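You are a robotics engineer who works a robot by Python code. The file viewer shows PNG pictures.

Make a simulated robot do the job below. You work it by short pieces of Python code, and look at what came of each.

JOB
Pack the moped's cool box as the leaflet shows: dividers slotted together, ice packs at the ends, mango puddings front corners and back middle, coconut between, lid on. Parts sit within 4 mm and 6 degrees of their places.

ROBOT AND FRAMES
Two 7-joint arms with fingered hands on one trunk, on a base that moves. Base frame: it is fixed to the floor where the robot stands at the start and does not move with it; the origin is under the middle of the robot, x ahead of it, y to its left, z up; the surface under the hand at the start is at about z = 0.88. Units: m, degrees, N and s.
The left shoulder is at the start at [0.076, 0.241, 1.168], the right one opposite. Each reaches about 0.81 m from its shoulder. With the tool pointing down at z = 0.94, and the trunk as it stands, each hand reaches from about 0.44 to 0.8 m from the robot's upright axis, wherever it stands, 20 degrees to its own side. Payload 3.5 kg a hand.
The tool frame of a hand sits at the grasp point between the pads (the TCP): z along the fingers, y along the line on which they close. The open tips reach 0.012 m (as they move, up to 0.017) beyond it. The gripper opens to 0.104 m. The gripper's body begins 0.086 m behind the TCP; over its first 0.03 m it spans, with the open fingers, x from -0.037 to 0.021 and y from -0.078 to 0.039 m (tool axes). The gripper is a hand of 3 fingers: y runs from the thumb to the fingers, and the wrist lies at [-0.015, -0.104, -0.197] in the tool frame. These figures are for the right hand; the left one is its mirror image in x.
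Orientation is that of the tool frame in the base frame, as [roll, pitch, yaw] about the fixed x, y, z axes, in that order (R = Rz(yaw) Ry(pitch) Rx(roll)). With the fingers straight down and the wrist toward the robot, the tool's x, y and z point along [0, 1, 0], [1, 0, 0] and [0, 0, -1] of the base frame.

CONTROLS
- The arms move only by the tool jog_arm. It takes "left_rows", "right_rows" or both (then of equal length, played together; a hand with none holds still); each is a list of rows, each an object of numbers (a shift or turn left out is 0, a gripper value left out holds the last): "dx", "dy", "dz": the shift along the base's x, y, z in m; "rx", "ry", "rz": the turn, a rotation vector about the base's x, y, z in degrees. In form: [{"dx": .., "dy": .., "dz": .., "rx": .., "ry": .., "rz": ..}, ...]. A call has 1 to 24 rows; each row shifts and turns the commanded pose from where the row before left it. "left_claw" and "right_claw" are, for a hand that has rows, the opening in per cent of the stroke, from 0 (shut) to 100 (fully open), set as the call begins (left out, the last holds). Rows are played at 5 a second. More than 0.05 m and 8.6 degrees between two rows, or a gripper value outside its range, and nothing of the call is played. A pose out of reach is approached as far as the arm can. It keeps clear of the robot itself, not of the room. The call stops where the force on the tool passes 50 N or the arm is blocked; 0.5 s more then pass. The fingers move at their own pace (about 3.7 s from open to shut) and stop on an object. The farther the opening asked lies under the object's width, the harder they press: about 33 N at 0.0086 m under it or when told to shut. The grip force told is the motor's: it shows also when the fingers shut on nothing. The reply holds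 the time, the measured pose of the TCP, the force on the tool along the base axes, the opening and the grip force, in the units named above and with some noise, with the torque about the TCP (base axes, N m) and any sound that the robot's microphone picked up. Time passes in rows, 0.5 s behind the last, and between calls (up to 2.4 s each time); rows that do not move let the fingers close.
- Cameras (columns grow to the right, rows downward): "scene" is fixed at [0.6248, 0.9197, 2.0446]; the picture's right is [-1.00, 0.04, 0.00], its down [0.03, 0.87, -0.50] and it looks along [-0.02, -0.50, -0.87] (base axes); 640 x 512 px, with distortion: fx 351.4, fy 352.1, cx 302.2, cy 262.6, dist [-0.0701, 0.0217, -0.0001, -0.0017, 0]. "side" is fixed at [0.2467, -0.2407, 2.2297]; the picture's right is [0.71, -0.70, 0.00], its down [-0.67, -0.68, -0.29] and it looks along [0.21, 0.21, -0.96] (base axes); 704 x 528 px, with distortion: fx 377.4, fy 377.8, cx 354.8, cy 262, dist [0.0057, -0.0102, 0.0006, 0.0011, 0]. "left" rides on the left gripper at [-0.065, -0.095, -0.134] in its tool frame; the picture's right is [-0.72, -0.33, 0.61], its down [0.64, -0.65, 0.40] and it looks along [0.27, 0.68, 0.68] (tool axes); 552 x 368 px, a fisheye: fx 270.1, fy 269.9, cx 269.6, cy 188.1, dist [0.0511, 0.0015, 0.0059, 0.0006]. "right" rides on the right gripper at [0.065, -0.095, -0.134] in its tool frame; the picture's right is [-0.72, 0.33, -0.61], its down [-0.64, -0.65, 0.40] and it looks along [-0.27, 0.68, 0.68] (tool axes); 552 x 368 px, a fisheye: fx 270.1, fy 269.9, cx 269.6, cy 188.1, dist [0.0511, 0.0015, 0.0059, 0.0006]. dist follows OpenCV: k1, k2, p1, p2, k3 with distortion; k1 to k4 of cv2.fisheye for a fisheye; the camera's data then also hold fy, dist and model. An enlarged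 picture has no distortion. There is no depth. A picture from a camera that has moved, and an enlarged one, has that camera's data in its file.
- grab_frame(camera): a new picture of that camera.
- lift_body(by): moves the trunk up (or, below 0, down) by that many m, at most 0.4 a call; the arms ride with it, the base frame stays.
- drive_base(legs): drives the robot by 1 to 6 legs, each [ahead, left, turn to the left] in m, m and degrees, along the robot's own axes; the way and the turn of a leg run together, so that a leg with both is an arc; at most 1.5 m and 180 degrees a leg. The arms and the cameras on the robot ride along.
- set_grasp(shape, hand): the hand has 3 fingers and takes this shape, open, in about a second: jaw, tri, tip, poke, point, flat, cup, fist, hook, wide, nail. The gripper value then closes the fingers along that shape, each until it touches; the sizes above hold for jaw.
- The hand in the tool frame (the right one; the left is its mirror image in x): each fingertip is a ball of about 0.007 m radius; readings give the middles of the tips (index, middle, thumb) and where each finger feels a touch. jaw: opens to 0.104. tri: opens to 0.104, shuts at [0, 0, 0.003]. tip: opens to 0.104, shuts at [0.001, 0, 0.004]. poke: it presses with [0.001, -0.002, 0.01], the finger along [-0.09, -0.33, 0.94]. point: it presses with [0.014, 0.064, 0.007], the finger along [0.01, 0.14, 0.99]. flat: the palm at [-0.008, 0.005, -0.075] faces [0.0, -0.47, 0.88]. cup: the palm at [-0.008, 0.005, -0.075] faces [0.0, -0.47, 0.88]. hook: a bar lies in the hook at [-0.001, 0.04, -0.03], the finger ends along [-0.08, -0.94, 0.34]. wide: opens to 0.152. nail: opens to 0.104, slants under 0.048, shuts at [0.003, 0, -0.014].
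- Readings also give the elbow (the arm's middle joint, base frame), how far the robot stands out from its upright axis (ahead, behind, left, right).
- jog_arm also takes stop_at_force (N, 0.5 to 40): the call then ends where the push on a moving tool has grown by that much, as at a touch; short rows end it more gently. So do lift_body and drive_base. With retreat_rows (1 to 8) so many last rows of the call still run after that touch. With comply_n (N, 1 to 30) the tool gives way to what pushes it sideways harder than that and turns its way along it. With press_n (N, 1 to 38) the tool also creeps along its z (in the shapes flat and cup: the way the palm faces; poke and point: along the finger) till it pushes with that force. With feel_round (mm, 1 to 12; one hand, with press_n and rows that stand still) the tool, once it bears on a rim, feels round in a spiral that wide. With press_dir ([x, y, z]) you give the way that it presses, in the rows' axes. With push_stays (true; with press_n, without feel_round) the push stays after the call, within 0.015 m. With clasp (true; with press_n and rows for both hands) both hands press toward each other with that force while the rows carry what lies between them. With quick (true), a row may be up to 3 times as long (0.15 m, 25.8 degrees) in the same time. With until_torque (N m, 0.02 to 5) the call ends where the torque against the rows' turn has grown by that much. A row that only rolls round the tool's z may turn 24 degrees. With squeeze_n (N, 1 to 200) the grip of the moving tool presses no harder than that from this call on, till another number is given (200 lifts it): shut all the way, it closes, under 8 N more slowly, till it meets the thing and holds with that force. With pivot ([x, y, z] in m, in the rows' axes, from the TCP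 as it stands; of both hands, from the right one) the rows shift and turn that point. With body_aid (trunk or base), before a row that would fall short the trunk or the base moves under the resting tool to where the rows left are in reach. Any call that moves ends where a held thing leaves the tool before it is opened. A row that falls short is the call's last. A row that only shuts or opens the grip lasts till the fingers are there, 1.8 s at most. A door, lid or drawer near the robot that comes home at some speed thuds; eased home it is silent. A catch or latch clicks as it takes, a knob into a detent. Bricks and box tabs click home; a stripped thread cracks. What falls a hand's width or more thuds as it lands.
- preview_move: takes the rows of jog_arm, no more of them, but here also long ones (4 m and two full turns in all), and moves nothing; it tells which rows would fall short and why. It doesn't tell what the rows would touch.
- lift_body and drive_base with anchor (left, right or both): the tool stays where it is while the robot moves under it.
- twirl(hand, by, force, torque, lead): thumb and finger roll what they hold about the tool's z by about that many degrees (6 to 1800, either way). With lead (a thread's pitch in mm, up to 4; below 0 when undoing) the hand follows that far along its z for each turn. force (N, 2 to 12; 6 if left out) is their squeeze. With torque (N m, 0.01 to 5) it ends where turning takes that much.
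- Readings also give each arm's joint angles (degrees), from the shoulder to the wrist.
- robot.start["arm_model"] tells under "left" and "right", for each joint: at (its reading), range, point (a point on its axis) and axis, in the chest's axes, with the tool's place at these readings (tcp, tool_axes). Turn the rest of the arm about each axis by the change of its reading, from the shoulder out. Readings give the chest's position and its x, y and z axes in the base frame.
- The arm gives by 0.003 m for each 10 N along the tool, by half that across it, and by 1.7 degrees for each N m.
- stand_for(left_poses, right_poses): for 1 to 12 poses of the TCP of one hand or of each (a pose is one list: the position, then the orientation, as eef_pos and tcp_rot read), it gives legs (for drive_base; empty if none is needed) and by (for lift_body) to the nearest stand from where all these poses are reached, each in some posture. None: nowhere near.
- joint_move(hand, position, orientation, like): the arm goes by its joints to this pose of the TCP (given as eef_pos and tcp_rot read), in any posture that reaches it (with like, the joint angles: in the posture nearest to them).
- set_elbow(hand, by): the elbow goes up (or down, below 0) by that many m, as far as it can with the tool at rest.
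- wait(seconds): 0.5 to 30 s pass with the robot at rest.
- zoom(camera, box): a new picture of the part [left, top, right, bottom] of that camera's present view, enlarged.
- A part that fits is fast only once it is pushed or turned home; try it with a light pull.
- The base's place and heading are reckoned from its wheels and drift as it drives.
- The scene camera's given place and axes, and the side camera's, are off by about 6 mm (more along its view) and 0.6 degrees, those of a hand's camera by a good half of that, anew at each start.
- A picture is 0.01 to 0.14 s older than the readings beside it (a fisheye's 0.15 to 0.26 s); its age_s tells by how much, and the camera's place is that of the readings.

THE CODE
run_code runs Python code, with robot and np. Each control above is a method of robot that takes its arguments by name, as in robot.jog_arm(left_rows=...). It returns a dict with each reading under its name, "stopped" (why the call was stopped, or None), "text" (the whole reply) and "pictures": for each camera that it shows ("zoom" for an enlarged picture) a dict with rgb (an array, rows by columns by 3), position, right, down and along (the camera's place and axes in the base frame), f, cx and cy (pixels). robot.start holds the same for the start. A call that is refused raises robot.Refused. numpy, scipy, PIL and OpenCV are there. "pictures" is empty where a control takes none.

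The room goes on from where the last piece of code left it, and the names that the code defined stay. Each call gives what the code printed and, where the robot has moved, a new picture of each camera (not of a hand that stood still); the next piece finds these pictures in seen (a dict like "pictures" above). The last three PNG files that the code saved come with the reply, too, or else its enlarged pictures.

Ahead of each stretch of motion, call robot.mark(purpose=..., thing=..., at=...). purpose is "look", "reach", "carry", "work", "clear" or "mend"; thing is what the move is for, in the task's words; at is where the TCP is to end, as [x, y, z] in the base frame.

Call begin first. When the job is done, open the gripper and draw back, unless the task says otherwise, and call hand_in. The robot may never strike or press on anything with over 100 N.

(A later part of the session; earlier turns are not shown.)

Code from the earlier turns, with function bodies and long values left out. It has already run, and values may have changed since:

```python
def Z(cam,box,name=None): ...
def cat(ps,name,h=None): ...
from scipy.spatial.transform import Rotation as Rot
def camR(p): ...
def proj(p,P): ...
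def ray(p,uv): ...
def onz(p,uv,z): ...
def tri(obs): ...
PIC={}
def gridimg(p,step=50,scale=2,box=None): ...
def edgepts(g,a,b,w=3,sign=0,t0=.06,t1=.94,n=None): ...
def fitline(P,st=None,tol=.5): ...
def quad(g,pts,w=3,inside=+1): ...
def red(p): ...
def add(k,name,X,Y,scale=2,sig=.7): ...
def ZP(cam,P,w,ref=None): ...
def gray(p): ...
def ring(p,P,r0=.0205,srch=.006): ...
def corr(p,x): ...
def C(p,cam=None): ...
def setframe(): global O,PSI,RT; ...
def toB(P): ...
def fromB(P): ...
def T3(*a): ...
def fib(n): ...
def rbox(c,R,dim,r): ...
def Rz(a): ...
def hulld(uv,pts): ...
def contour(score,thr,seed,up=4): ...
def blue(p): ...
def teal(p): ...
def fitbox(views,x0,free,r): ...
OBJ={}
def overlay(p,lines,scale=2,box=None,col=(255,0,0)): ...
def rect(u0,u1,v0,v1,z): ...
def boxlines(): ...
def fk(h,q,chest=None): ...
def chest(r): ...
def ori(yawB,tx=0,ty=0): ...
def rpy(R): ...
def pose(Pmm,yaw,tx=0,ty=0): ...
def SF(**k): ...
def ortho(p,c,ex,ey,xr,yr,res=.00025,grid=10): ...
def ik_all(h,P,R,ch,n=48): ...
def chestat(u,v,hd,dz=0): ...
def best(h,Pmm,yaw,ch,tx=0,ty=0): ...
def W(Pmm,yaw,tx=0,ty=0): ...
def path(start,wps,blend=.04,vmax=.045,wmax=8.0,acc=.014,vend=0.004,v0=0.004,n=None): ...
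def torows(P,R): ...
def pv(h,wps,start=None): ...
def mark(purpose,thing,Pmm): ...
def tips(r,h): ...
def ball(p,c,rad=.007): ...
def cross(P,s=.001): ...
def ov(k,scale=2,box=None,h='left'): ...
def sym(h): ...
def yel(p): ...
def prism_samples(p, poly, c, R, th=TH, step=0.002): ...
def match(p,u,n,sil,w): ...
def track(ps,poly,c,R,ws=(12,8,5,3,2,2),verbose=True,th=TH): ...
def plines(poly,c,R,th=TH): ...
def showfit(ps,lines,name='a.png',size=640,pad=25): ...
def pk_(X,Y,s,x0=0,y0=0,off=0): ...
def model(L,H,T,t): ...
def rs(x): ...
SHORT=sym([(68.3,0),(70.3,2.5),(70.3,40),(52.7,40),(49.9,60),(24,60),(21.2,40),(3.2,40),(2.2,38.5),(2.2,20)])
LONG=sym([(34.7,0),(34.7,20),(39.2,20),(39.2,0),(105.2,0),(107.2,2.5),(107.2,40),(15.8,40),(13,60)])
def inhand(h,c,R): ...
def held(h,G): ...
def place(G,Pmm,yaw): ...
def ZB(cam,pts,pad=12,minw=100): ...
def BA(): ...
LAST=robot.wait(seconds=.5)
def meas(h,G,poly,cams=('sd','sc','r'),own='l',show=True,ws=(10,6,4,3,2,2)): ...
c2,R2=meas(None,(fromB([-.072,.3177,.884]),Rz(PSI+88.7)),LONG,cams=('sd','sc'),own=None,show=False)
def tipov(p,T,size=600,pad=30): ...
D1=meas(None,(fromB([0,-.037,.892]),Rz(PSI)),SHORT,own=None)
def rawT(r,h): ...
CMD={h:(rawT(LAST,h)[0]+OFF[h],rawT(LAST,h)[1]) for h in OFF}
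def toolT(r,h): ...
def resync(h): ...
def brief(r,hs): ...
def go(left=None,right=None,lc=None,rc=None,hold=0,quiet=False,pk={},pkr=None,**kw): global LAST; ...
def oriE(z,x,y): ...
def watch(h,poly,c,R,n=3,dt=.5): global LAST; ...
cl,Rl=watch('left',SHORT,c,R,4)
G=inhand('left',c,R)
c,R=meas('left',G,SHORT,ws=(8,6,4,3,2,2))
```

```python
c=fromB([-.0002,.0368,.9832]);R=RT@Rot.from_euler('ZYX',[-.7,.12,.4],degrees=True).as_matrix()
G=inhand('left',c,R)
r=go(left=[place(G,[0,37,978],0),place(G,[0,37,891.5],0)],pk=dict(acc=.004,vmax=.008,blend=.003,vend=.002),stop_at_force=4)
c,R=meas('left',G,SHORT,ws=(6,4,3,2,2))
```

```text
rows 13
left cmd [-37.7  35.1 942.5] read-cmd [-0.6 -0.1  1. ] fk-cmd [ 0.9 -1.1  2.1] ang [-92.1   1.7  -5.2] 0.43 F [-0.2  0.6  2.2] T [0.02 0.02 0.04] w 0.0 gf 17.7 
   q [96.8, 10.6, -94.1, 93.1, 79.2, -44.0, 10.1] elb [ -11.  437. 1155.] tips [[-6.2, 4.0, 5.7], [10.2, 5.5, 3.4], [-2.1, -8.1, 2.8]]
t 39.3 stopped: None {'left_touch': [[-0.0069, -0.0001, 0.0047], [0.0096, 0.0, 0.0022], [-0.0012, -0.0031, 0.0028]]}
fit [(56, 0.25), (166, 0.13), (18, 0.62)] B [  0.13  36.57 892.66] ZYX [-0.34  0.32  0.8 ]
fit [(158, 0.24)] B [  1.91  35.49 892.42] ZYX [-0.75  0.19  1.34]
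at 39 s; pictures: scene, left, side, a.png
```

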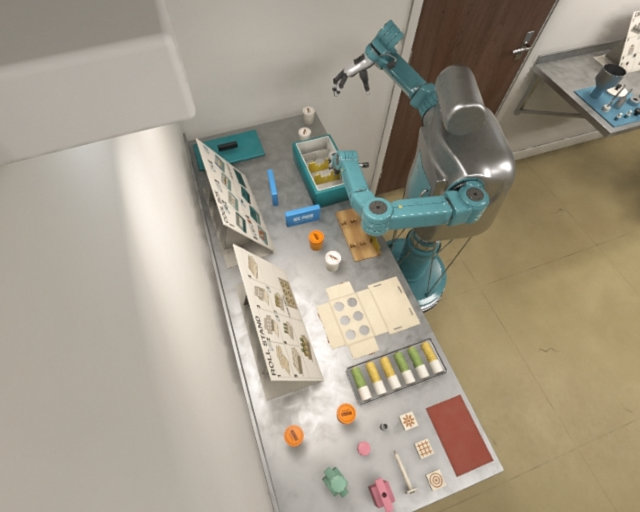

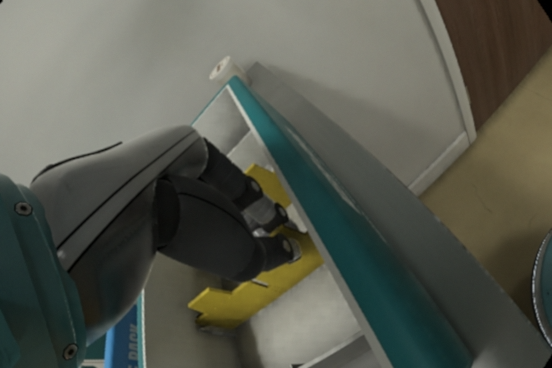

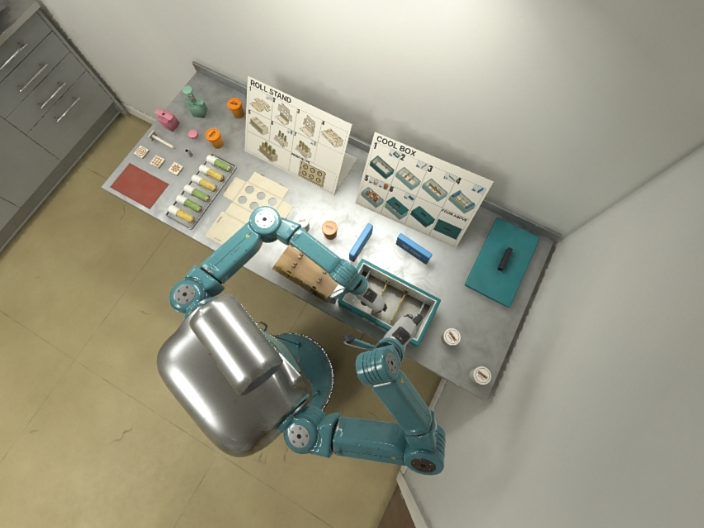

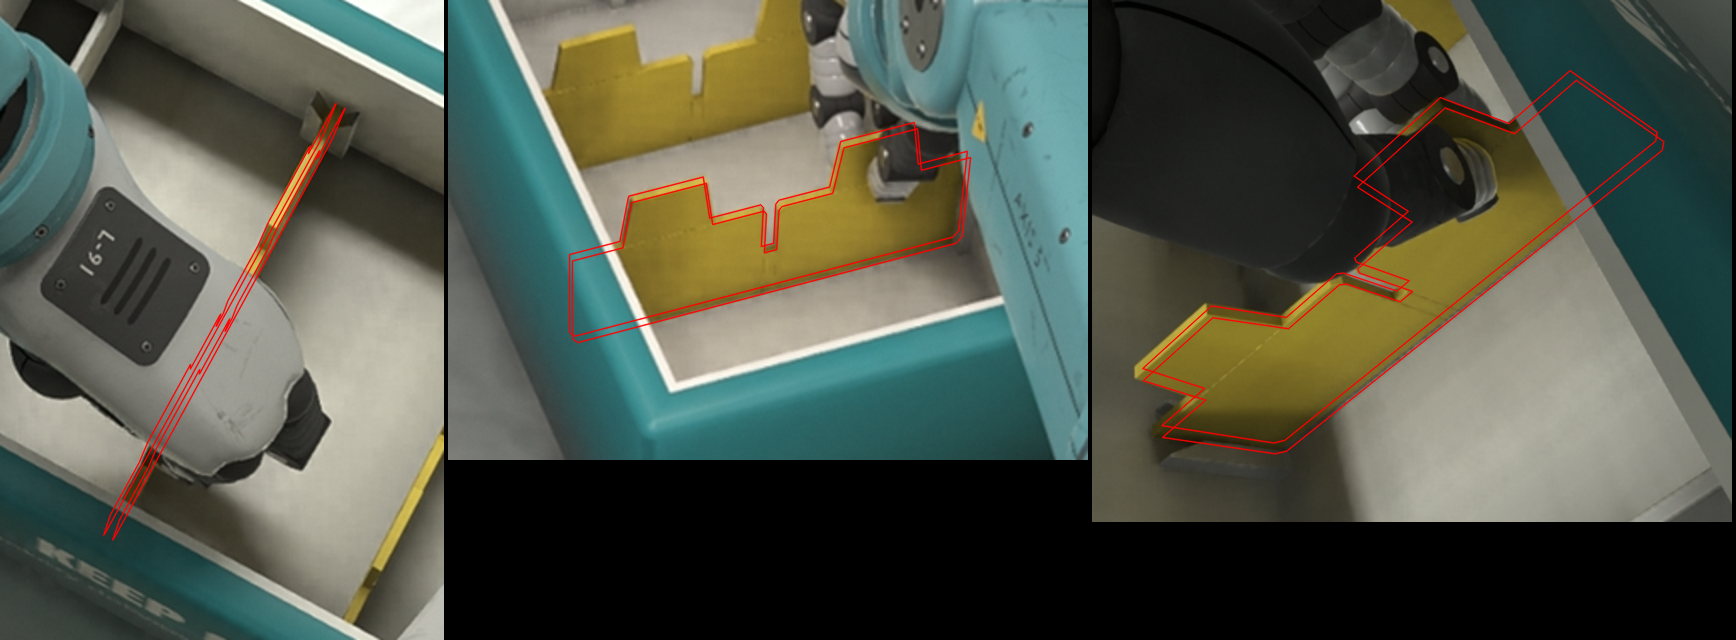

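```python
def refit():
    for n,ks in [('iceA',('sd_ice','sc_ice')),('iceB',('sd_ice','sc_ice','l_leaf','r_leaf'))]:
        V=[]
        for k in ks:
            p=C(k);V.append((p,contour(blue(p),.2,proj(p,fromB(OBJ[n][:3]/1000))[0])))
        if n=='iceA':
            for k in('l_2c',): p=C(k);V.append((p,contour(blue(p),.2,proj(p,fromB(OBJ[n][:3]/1000))[0])))
        OBJ[n]=fitbox(V,OBJ[n],list(range(7)),.004);print(n,OBJ[n].round(1))
refit()
def capsules(h,P,R,pts):
    s=1 if h=='right' else -1;T=lambda x,y,z:P+R@[s*x,y,z]
    return [(pts[1],pts[3],.052),(pts[3],pts[3],.072),(pts[3],pts[5],.048),(pts[5],pts[5],.065),(pts[5],T(-.015,-.05,-.135),.045),(T(-.008,-.04,-.125),T(-.005,.025,-.09),.03),(T(0,.045,-.04),T(0,.02,-.005),.02),(T(0,-.035,-.08),T(0,-.025,0),.015),(T(.065,-.095,-.134),T(.07,-.108,-.147),.024)]
def segd(a,b,c,d):
    t=np.linspace(0,1,15)[:,None];return np.linalg.norm((a+(b-a)*t)[:,None]-(c+(d-c)*t)[None],axis=2).min()
def simpath(h,P,R,ch,q0):
    q=np.array(q0,float);out=[]
    for p,r_ in zip(P,R.as_matrix()):
        S=ik_all(h,p,r_,ch,90)
        if not S: out.append(None);continue
        m,q,E=min(S,key=lambda s:np.linalg.norm(s[1]-q)+max(0,12-s[0])*1.0);out.append((m,q,capsules(h,p,r_,fk(h,q,ch)[2])))
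    return out
def check(left=[],right=[],pk={},pkr=None,ch=None):
    A={'left':left,'right':right};PK={'left':pk,'right':pkr if pkr is not None else pk};ch=ch or chest(LAST)
    N=max(len(path(CMD[h],w,**PK[h])[0])-1 for h,w in A.items() if w);S={}
    for h,w in A.items():
        P,R=path(CMD[h],w,**{**PK[h],'n':N}) if w else (np.array([CMD[h][0]]*(N+1)),Rot.from_matrix([CMD[h][1]]*(N+1)))
        S[h]=simpath(h,P,R,ch,LAST[h+'_joint angles'])
    for i in range(N+1):
        a,b=S['left'][i],S['right'][i]
        if a is None or b is None: print(i,'out of reach');continue
        d=min((segd(x[0],x[1],y[0],y[1])-x[2]-y[2],j,k) for j,x in enumerate(a[2]) for k,y in enumerate(b[2]))
        wall=min(toB(x[k])[1]-x[2]+.448 for x in b[2] for k in(0,1))
        print(i,'gap %.0f'%(d[0]*1000),d[1:],'wall %.0f'%(wall*1000),'margins %.0f %.0f'%(a[0],b[0]),'elbows',(toB(a[2][1][0])*1000).round(),(toB(b[2][1][0])*1000).round())
c2,R2=meas(None,(c2,R2),LONG,cams=('sd','sc','r'),own=None,ws=(8,6,4,3,2,2))
gL=toB(c2+R2@[.0035,-.0035,.0515])*1000;ywL=88.8-90+1.8;print(gL)
iA=OBJ['iceA'];gA=np.array([iA[0]-2.5,iA[1]-.5,955.]);ywA=iA[3]-90
P0,A0=CMD['left']
wl=[(P0+[0,0,.075],A0),W([gA[0],gA[1],1012],ywA),W([gA[0],gA[1],985],ywA)]
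wr=[W([-125,60,1150],-10,-2),W([gL[0]-5,gL[1]-5,1030],ywL,-4),W([gL[0],gL[1],962],ywL,-4)]
check(wl,wr,pk=dict(blend=[.035,.02]),pkr=dict(blend=[.08,.05]))
print(pv('right',wr+[W(gL,ywL,-4),W([gL[0],gL[1],1045],ywL,-4),W([0,3,1045],ywL,-4)])['text'])
```

```text
med 11.88
iceA [154.5 191.2 918.4  -2.3 137.8  21.6  78.2]
med 0.31
iceB [226.1  12.  918.4  82.6 137.3  21.9  79.1]
fit [(282, 0.01), (114, 0.24)] B [-73.56 317.2  885.  ] ZYX [87.15  0.1  -3.71]
[-73.2211 320.7783 936.609 ]
0 gap 176 (3, 6) wall 139 margins 34 -0 elbows [ -10.  435. 1154.] [-328. -237. 1249.]
1 gap 164 (3, 6) wall 140 margins 34 1 elbows [ -10.  435. 1159.] [-325. -236. 1249.]
2 gap 136 (5, 6) wall 143 margins 34 2 elbows [  -9.  436. 1167.] [-319. -233. 1249.]
3 gap 92 (4, 6) wall 150 margins 34 5 elbows [  -9.  436. 1180.] [-306. -226. 1251.]
4 gap 51 (5, 6) wall 163 margins 35 8 elbows [  -9.  442. 1195.] [-287. -213. 1258.]
5 gap 43 (4, 6) wall 184 margins 38 9 elbows [  -7.  457. 1197.] [-263. -192. 1267.]
6 gap 44 (8, 6) wall 211 margins 41 8 elbows [  -5.  473. 1192.] [-237. -165. 1274.]
7 gap 30 (8, 6) wall 244 margins 43 10 elbows [  -4.  486. 1187.] [-212. -132. 1279.]
8 gap 30 (8, 6) wall 280 margins 45 13 elbows [  -4.  497. 1183.] [-190.  -96. 1278.]
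9 gap 43 (8, 6) wall 317 margins 47 17 elbows [  -4.  504. 1179.] [-172.  -59. 1273.]
10 gap 64 (8, 5) wall 355 margins 48 19 elbows [  -4.  509. 1176.] [-159.  -21. 1262.]
11 gap 54 (0, 8) wall 387 margins 48 17 elbows [  -4.  510. 1174.] [-149.   11. 1243.]
12 gap 43 (0, 8) wall 405 margins 48 13 elbows [  -4.  510. 1169.] [-145.   29. 1231.]
13 gap 48 (0, 8) wall 409 margins 48 12 elbows [  -4.  511. 1162.] [-141.   33. 1210.]
14 gap 51 (0, 8) wall 410 margins 48 12 elbows [  -4.  511. 1158.] [-140.   34. 1201.]
right hand would fall short: row 2, 3, 4, 5, 6 (row 2: the arm would meet the other arm; short by 0.231 m and 9.0 degrees; another posture of the arm reaches the last pose; with body_aid the robot looks for a place from which the rows are in reach)
right fingertips at the last pose, as now bent (base frame): [[0.562, -0.122, 1.047], [0.568, -0.138, 1.046], [0.452, -0.162, 1.04]]
at 39 s; pictures: scene, side, a.png
```

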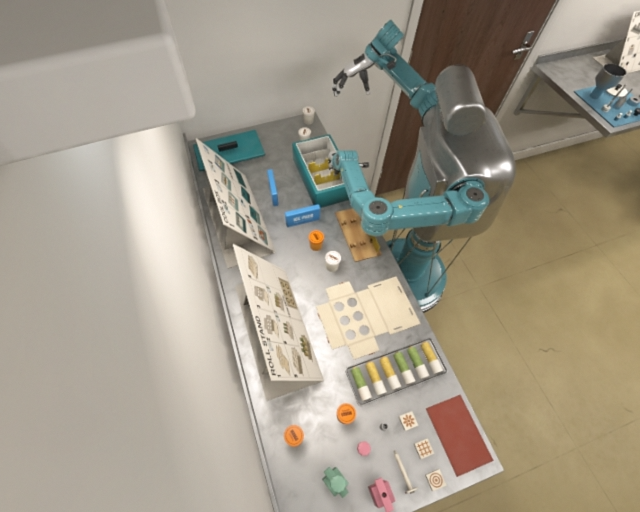

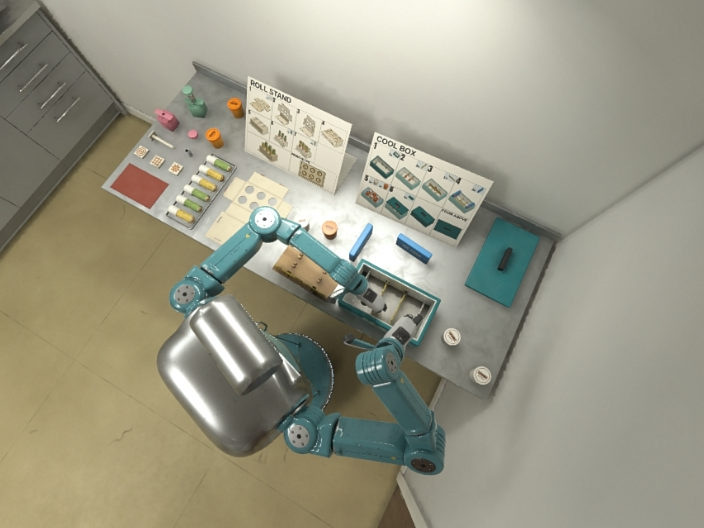

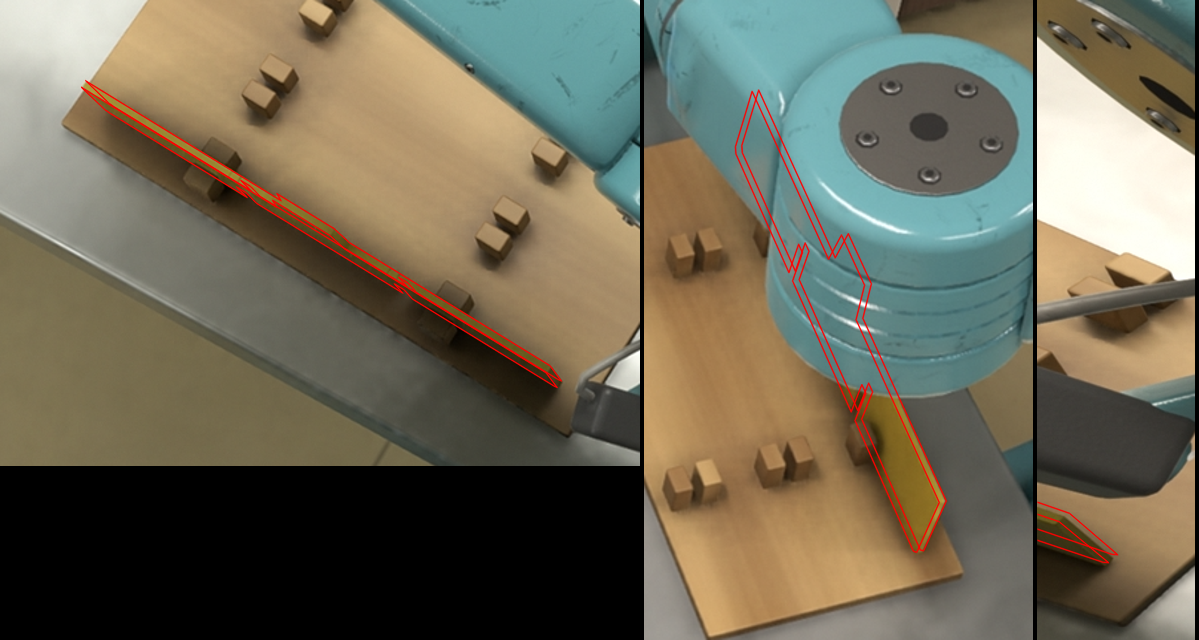

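```python
_path=path
def path(start,wps,delay=0,tail=0,n=None,**k):
    P,R=_path(start,wps,n=(n-delay-tail) if n else None,**k)
    M=R.as_matrix()
    return np.vstack([P[:1]]*delay+[P]+[P[-1:]]*tail),Rot.from_matrix(np.concatenate([M[:1]]*delay+[M]+[M[-1:]]*tail))
def pv2(left=None,right=None,pk={},pkr=None):
    A={h:w for h,w in(('left',left),('right',right)) if w};PK={'left':pk,'right':pkr if pkr is not None else pk}
    N=max(len(path(CMD[h],w,**PK[h])[0])-1 for h,w in A.items())
    r=robot.preview_move(**{h+'_rows':torows(*path(CMD[h],w,**{**PK[h],'n':N})) for h,w in A.items()})
    print(N,[l for l in r['text'].split('\n') if 'fingertips' not in l])
ywL=87.15-90+1.8
wr=[W([-115,60,1140],-10,-2),W([gL[0]-5,gL[1]-5,1030],ywL,-4),W([gL[0],gL[1],962],ywL,-4)]
pkl=dict(blend=[.035,.02],tail=5);pkr=dict(blend=[.08,.05],delay=4)
pv2(wl,wr,pkl,pkr)
```

```text
18 ['every row is in reach']
at 39 s; pictures: scene, side
```

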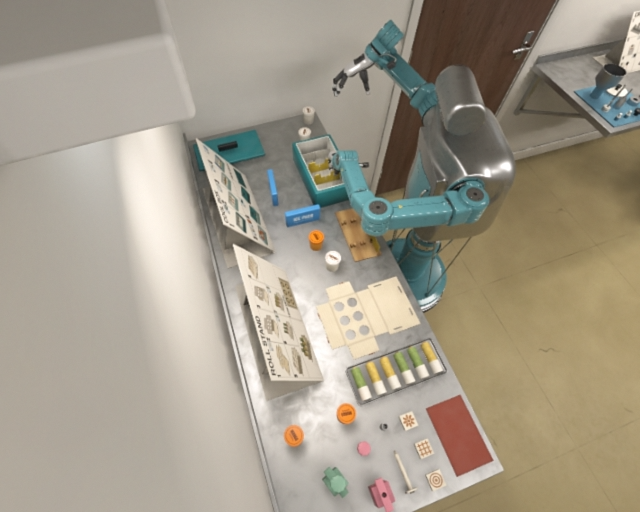

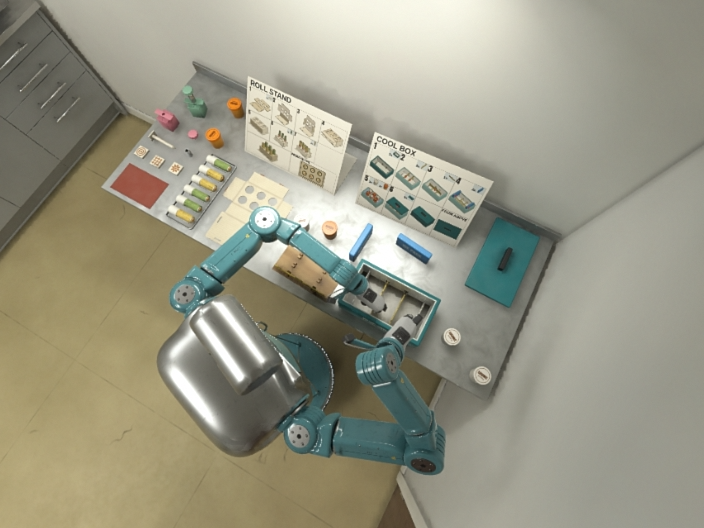

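```python
mark('clear','short divider',[gA[0],gA[1],985])
r=go(left=[],lc=18,hold=1,quiet=True)
mark('reach','long divider',gL)
r=go(left=wl,right=wr,lc=42,rc=22,pk=pkl,pkr=pkr)
pts=np.vstack(plines(LONG,c2,R2))
PIC['sc_6']=ZB('scene',pts);PIC['sd_6']=ZB('side',pts);PIC['r_6']=ZB('right',pts)
cat([tipov(C(k),tips(LAST,'right'),pad=60) for k in('sc_6','sd_6','r_6')],'b.png')
c2,R2=meas(None,(c2,R2),LONG,cams=('sd','sc'),own='r',ws=(8,6,4,3,2,2))
D1=meas(None,D1,SHORT,cams=('sd','sc'),own=None,show=False,ws=(4,3,2,2));D2=meas(None,(c,R),SHORT,cams=('sd','sc'),own=None,show=False,ws=(4,3,2,2))
```

```text
rows 18
left cmd [152.  190.7 985. ] read-cmd [ 0.8 -1.   0.2] fk-cmd [-0.3 -0.7 -0.2] ang [-92.4   0.1  -0.2] 0.25 F [-0.6  0.2 -0.7] T [ 0.02 -0.02  0.02] w 0.0412 gf 0.2 
   q [96.8, 25.3, -82.7, 66.6, 108.0, -64.9, -39.1] elb [  -9.  513. 1161.] tips [[-6.4, 29.8, 4.5], [11.0, 29.3, 4.2], [-0.1, -29.8, 3.1]]
right cmd [-73.2 320.8 962. ] read-cmd [ 1.3 -0.7 -0.2] fk-cmd [ 0.2 -0.7  0.5] ang [-1.2 -0.2 -4.1] 0.26 F [-0.4  0.4  0. ] T [-0.02 -0.01 -0.04] w 0.0223 gf 0.1 
   q [103.7, -11.5, -95.5, 111.9, 53.0, -95.7, 108.6] elb [-139.   35. 1189.] tips [[5.3, 17.7, 3.5], [-10.3, 17.8, 4.5], [0.1, -20.0, 3.2]]
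t 45.0 stopped: None {}
fit [(158, 0.01), (45, 0.03)] B [-73.37 317.27 884.83] ZYX [87.18 -0.03 -3.83]
fit [(286, 0.01)] B [-73.03 317.73 884.8 ] ZYX [87.13 -0.03 -3.82]
fit [(113, 0.25), (195, 0.02)] B [ -0.24 -36.82 892.38] ZYX [-0.18  0.01 -0.21]
fit [(66, 0.06), (201, 0.01)] B [  0.66  36.25 892.32] ZYX [ 0.19 -0.2  -0.12]
at 45 s; pictures: scene, right, left, side, b.png, a.png
```

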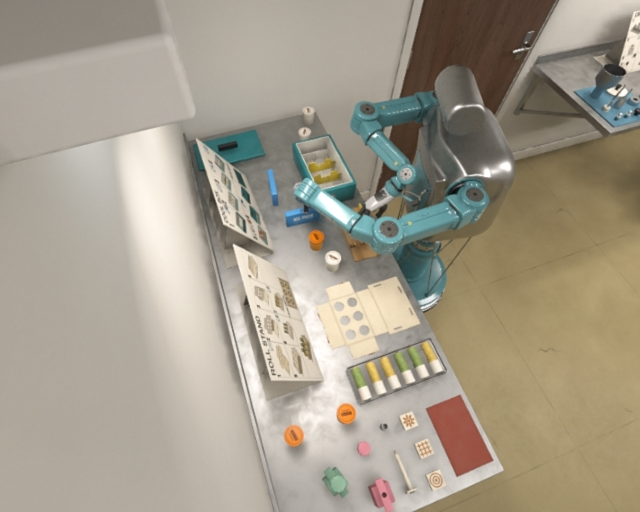

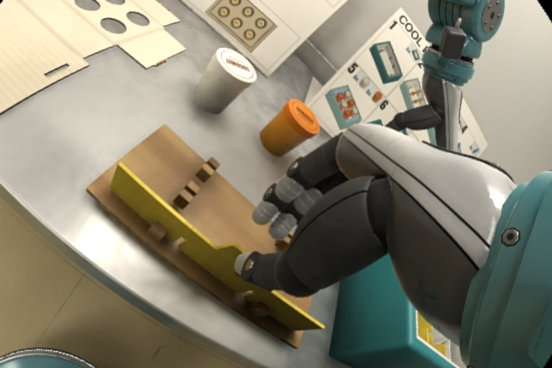

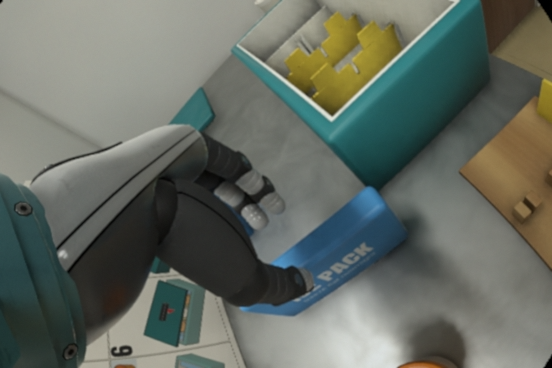

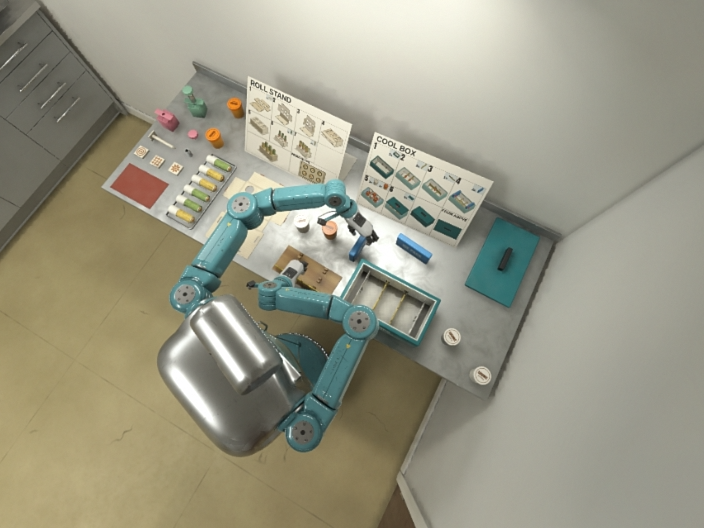

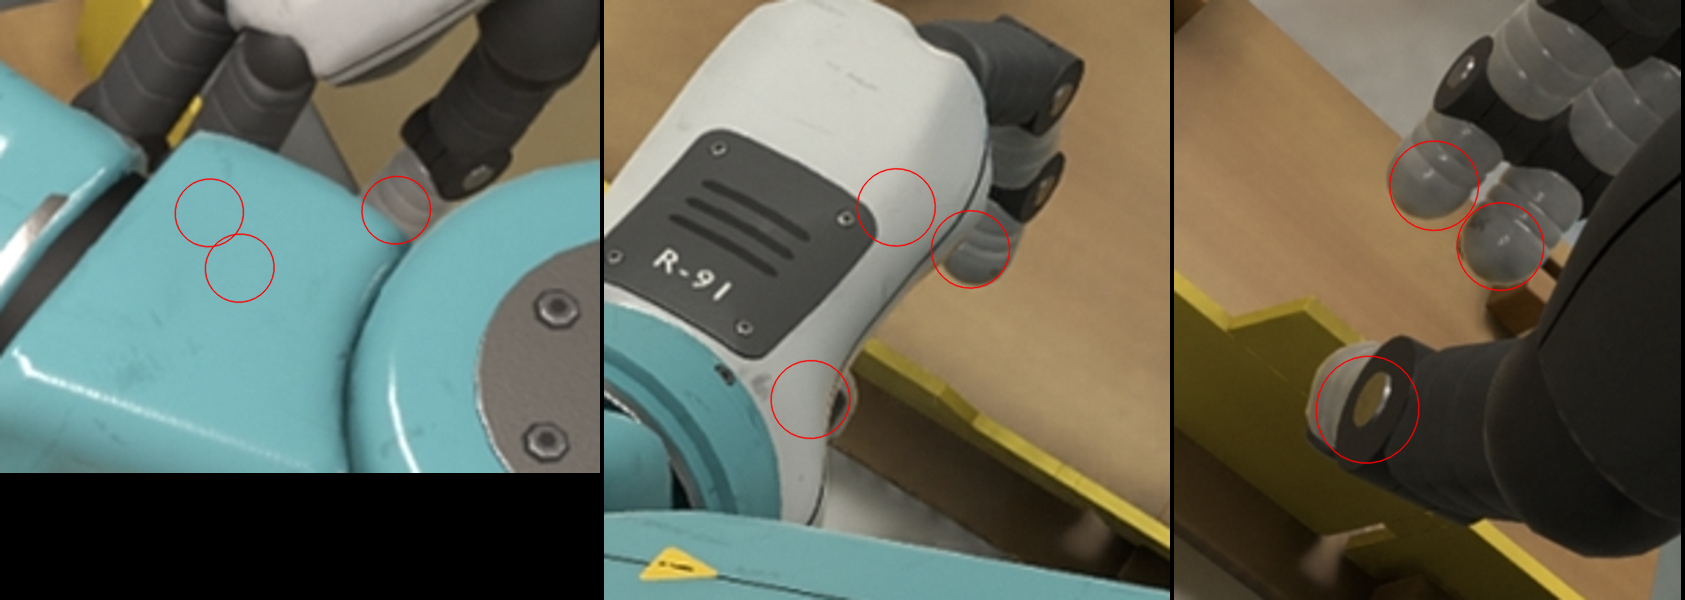

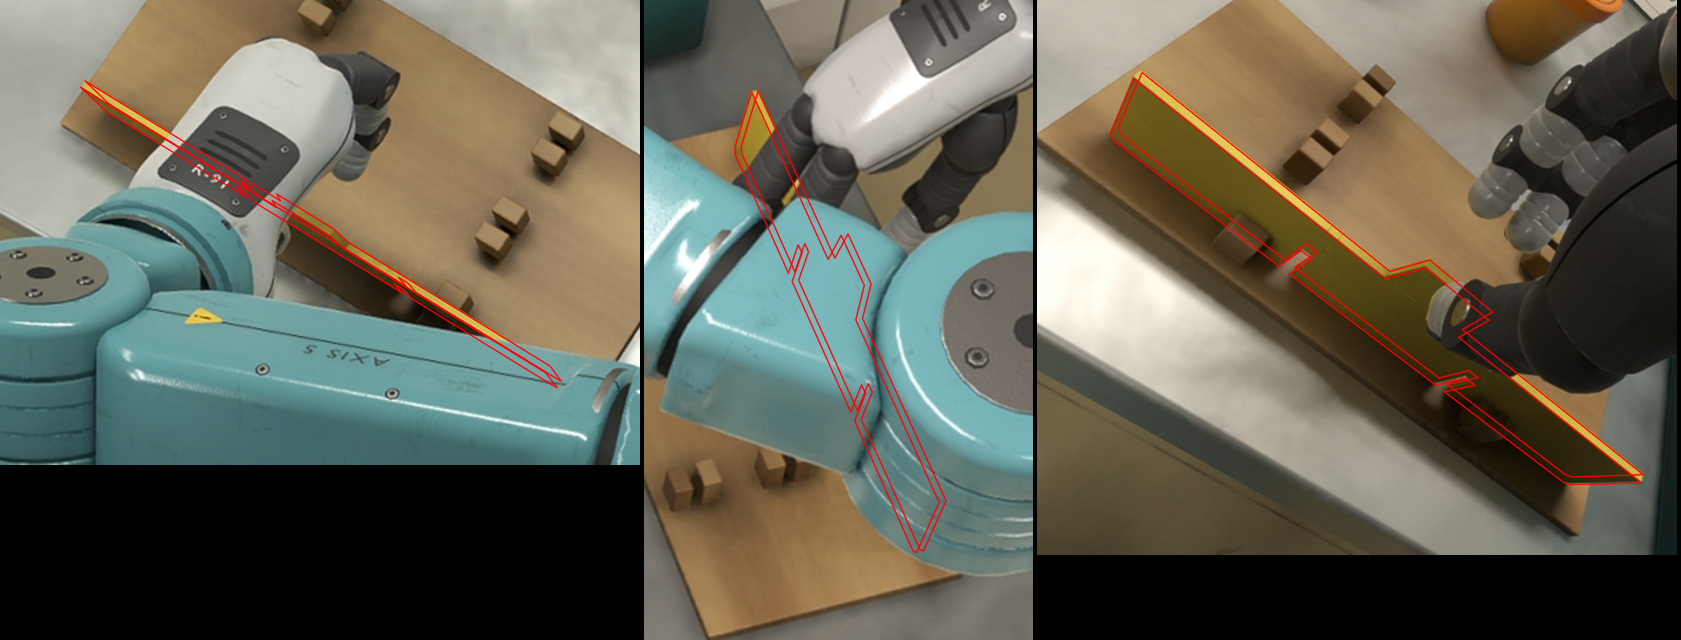

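```python
r=go(right=[W([gL[0],gL[1]-.3,935.8],ywL,-4)],pk=dict(acc=.008),quiet=True)
r=go(right=[],rc=0,hold=2,squeeze_n=14)
mark('carry','long divider',[1.5,3,943])
P0,A0=CMD['right']
r=go(right=[(P0+[0,0,.045],A0)],pk=dict(acc=.005,v0=.002))
G=(A0.T@(c2-P0),A0.T@Rz(PSI+87.2))
c,R=meas('right',G,LONG,cams=('sd','sc','r'),own=None,ws=(20,16,12,8,6,4,3,2,2))
```

```text
rows 2
right cmd [-73.2 320.5 935.8] read-cmd [ 0.7 -1.4  0.7] fk-cmd [ 0.7 -0.3 -0.4] ang [-1.  -0.1 -4. ] 0.12 F [0.2 0.1 0.1] T [ 0.01 -0.    0.01] w 0.0003 gf 13.8 
   q [96.4, -11.2, -96.6, 111.6, 46.2, -97.9, 106.7] elb [-141.   34. 1148.] tips [[4.4, 5.4, 4.1], [-9.8, 4.6, 3.4], [-0.7, -7.0, 2.2]]
t 47.8 stopped: None {'right_touch': [[0.0055, 0.0008, 0.0031], [-0.0096, 0.0008, 0.0024], [0.0009, -0.002, 0.0029]]}
rows 5
right cmd [-73.2 320.5 980.8] read-cmd [ 0.1 -1.   0.2] fk-cmd [ 0.7 -0.7 -0.2] ang [-1.1  0.  -4. ] 0.04 F [-0.3  0.9 -0.7] T [ 0.02 -0.02  0.02] w 0.0002 gf 14.7 
   q [100.3, -11.0, -90.1, 112.2, 51.5, -101.1, 104.3] elb [-140.   34. 1176.] tips [[5.3, 5.2, 3.7], [-9.8, 4.6, 3.4], [0.1, -8.7, 3.0]]
t 49.2 stopped: None {'right_touch': [[0.0047, -0.0003, 0.0023], [-0.0093, -0.0002, 0.0032], [0.0003, -0.002, 0.0025]]}
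fit [(210, 0.22), (71, 0.51), (320, 0.04)] B [-75.01 315.15 930.96] ZYX [85.39  0.87 -0.25]
at 49 s; pictures: scene, right, side, a.png
```

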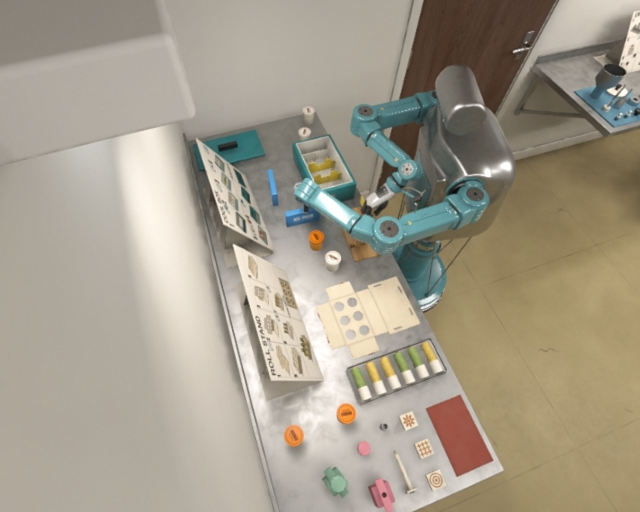

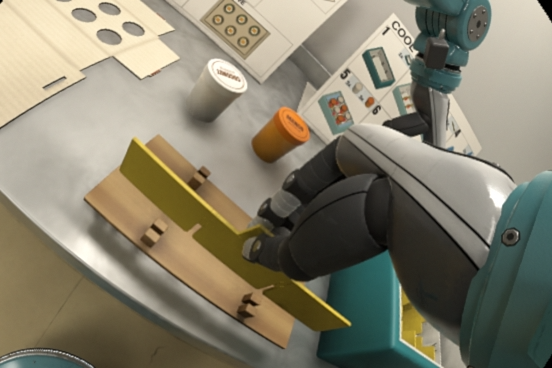

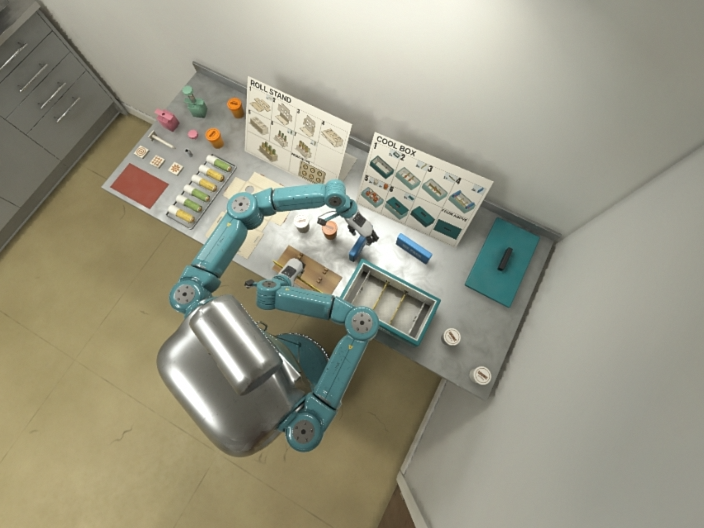

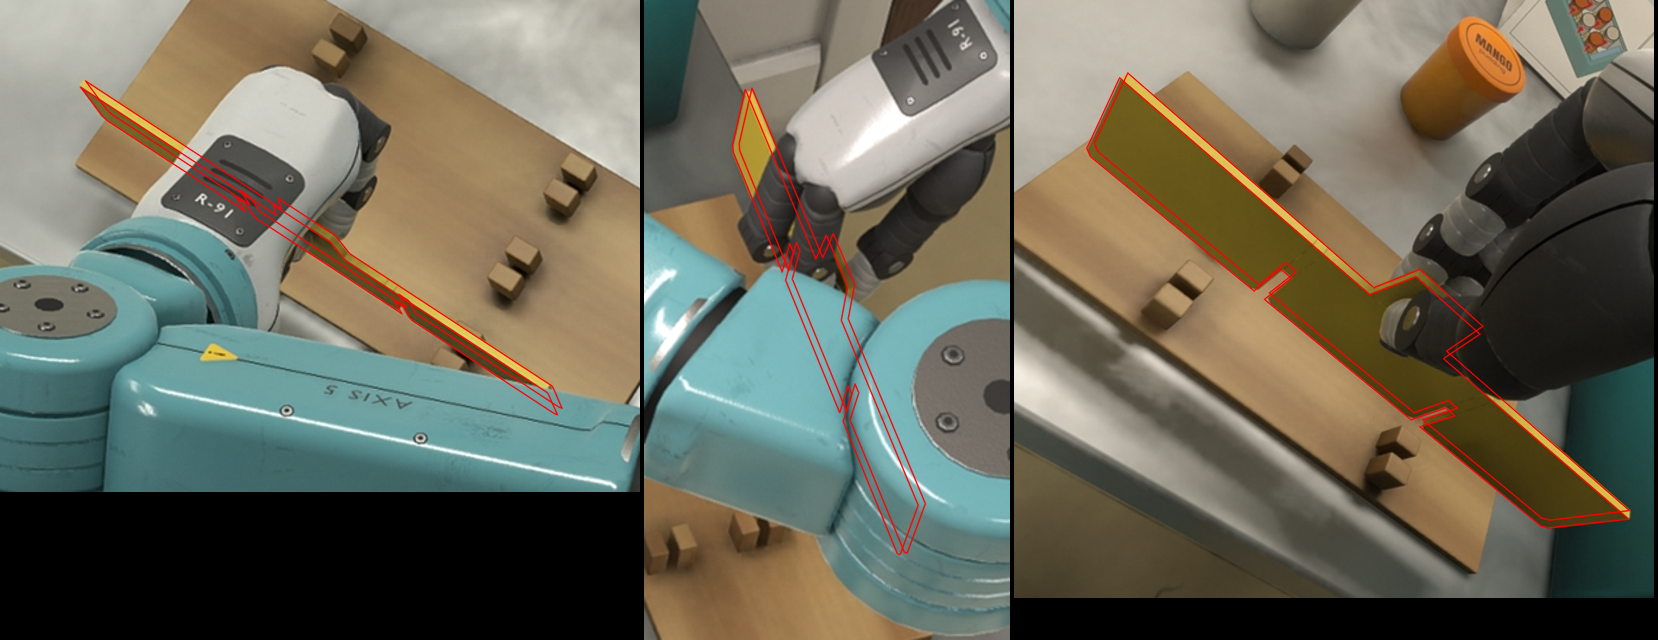

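```python
G=inhand('right',c,R);P0,A0=CMD['right']
r=go(right=[(P0+[0,0,.072],A0),place(G,[.2,-.3,1003],89.75),place(G,[.2,-.3,948],89.75)],pk=dict(blend=[.03,.018]))
c,R=meas('right',G,LONG,cams=('sd','sc','l'),own='r',ws=(16,12,8,6,4,3,2,2))
```

```text
rows 13
right cmd [  1.8   4.4 997.9] read-cmd [ 1.3 -0.9  1.4] fk-cmd [ 1.3 -1.4  0.3] ang [ 3.1  0.8 -3.7] 0.23 F [ 1.3  0.  -0.7] T [-0.05 -0.02  0.04] w 0.0002 gf 13.7 
   q [104.2, 50.3, -91.8, 121.9, 60.1, -65.9, 59.9] elb [-297. -230. 1186.] tips [[5.3, 5.2, 3.7], [-9.8, 4.6, 3.4], [0.1, -8.7, 3.0]]
t 52.3 stopped: None {'right_touch': [[0.0055, 0.0008, 0.0033], [-0.0103, 0.0003, 0.0029], [0.0006, -0.0023, 0.0029]]}
fit [(202, 0.01), (78, 1.5), (133, 0.01)] B [ -0.19   0.65 950.75] ZYX [89.2   0.13  0.56]
fit [(338, 0.01)] B [  0.01   0.39 948.58] ZYX [89.19  0.17  0.35]
at 52 s; pictures: scene, right, side, a.png
```

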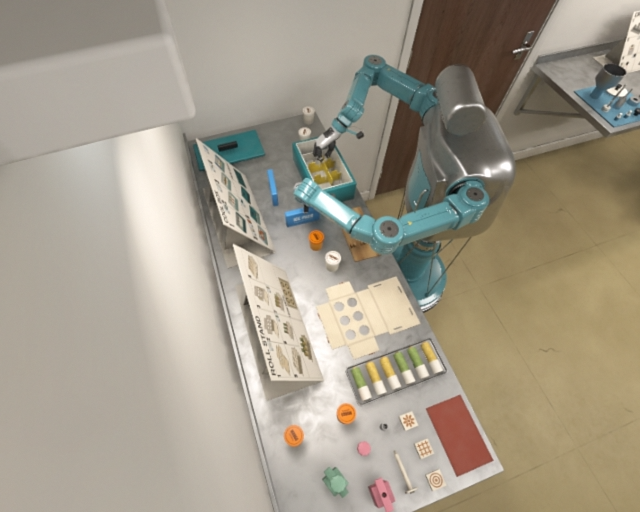

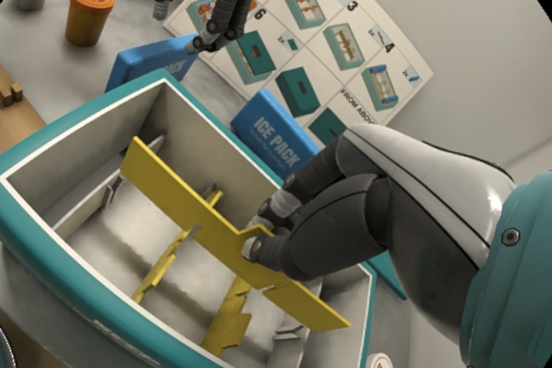

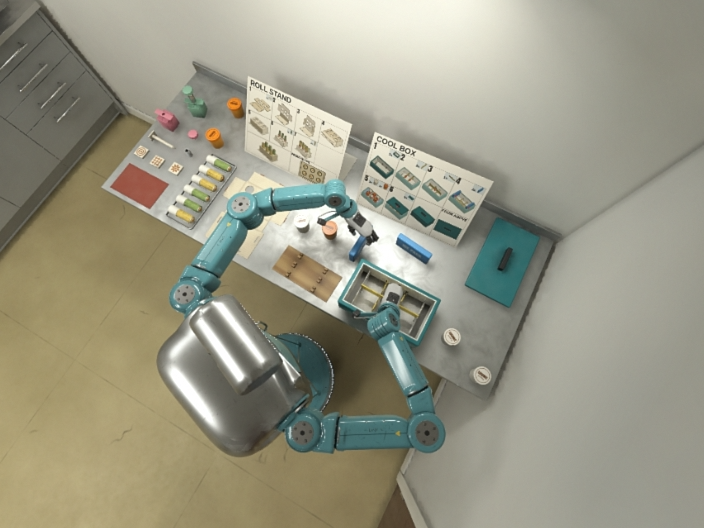

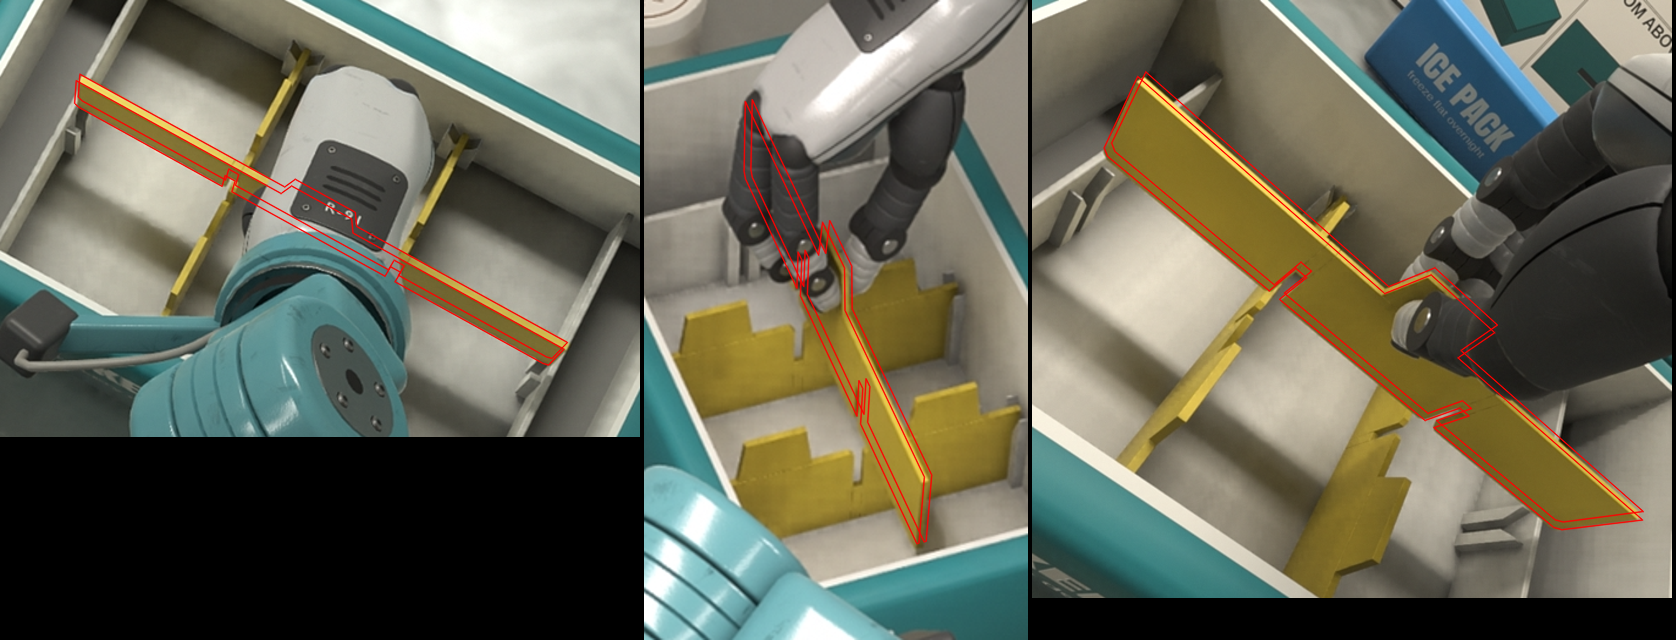

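```python
c,R=meas(None,(c-[0,0,.002],R),LONG,cams=('sd','sc','r'),own=None,ws=(4,3,2,2),show=False)
G=inhand('right',c,R)
r=go(right=[place(G,[.2,-.3,940],89.75),place(G,[.2,-.3,917],89.75)],pk=dict(acc=.004,vmax=.005,blend=.003,vend=.002),stop_at_force=3)
c,R=meas('right',G,LONG,cams=('sd','sc','r'),own=None,ws=(6,4,3,2,2))
D1=meas(None,D1,SHORT,cams=('sd','sc','r'),own=None,show=False,ws=(4,3,2,2));D2=meas(None,D2,SHORT,cams=('sd','sc','r'),own=None,show=False,ws=(4,3,2,2))
```

```text
fit [(199, 0.03), (149, 0.01), (324, 0.01)] B [  0.49  -0.04 947.7 ] ZYX [89.15  0.24  0.59]
rows 7
right cmd [  0.9   3.9 967.2] read-cmd [ 1.4 -1.7 -0.4] fk-cmd [-0.2 -0.6  0.8] ang [ 3.9  1.3 -4. ] 0.47 F [-0.2 -0.7  0. ] T [-0.02  0.01  0.  ] w 0.0002 gf 14.7 
   q [100.8, 50.9, -94.6, 122.3, 54.5, -62.1, 61.5] elb [-298. -231. 1174.] tips [[5.3, 5.2, 3.7], [-9.8, 4.6, 3.4], [0.1, -8.7, 3.0]]
t 54.1 stopped: None {'right_touch': [[0.0053, 0.0008, 0.0028], [-0.0096, 0.0001, 0.0028], [-0.0002, -0.0015, 0.0033]]}
fit [(154, 0.24), (133, 0.25), (299, 0.01)] B [ -0.02  -0.21 916.57] ZYX [89.79  0.    0.27]
fit [(42, 0.46), (99, 0.26), (91, 0.31)] B [ -0.84 -36.46 892.51] ZYX [-0.49  0.07 -0.15]
fit [(52, 0.81), (173, 0.22), (88, 0.5)] B [  0.55  36.29 892.6 ] ZYX [ 0.06 -0.1  -0.51]
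at 54 s; pictures: scene, right, side, a.png
```

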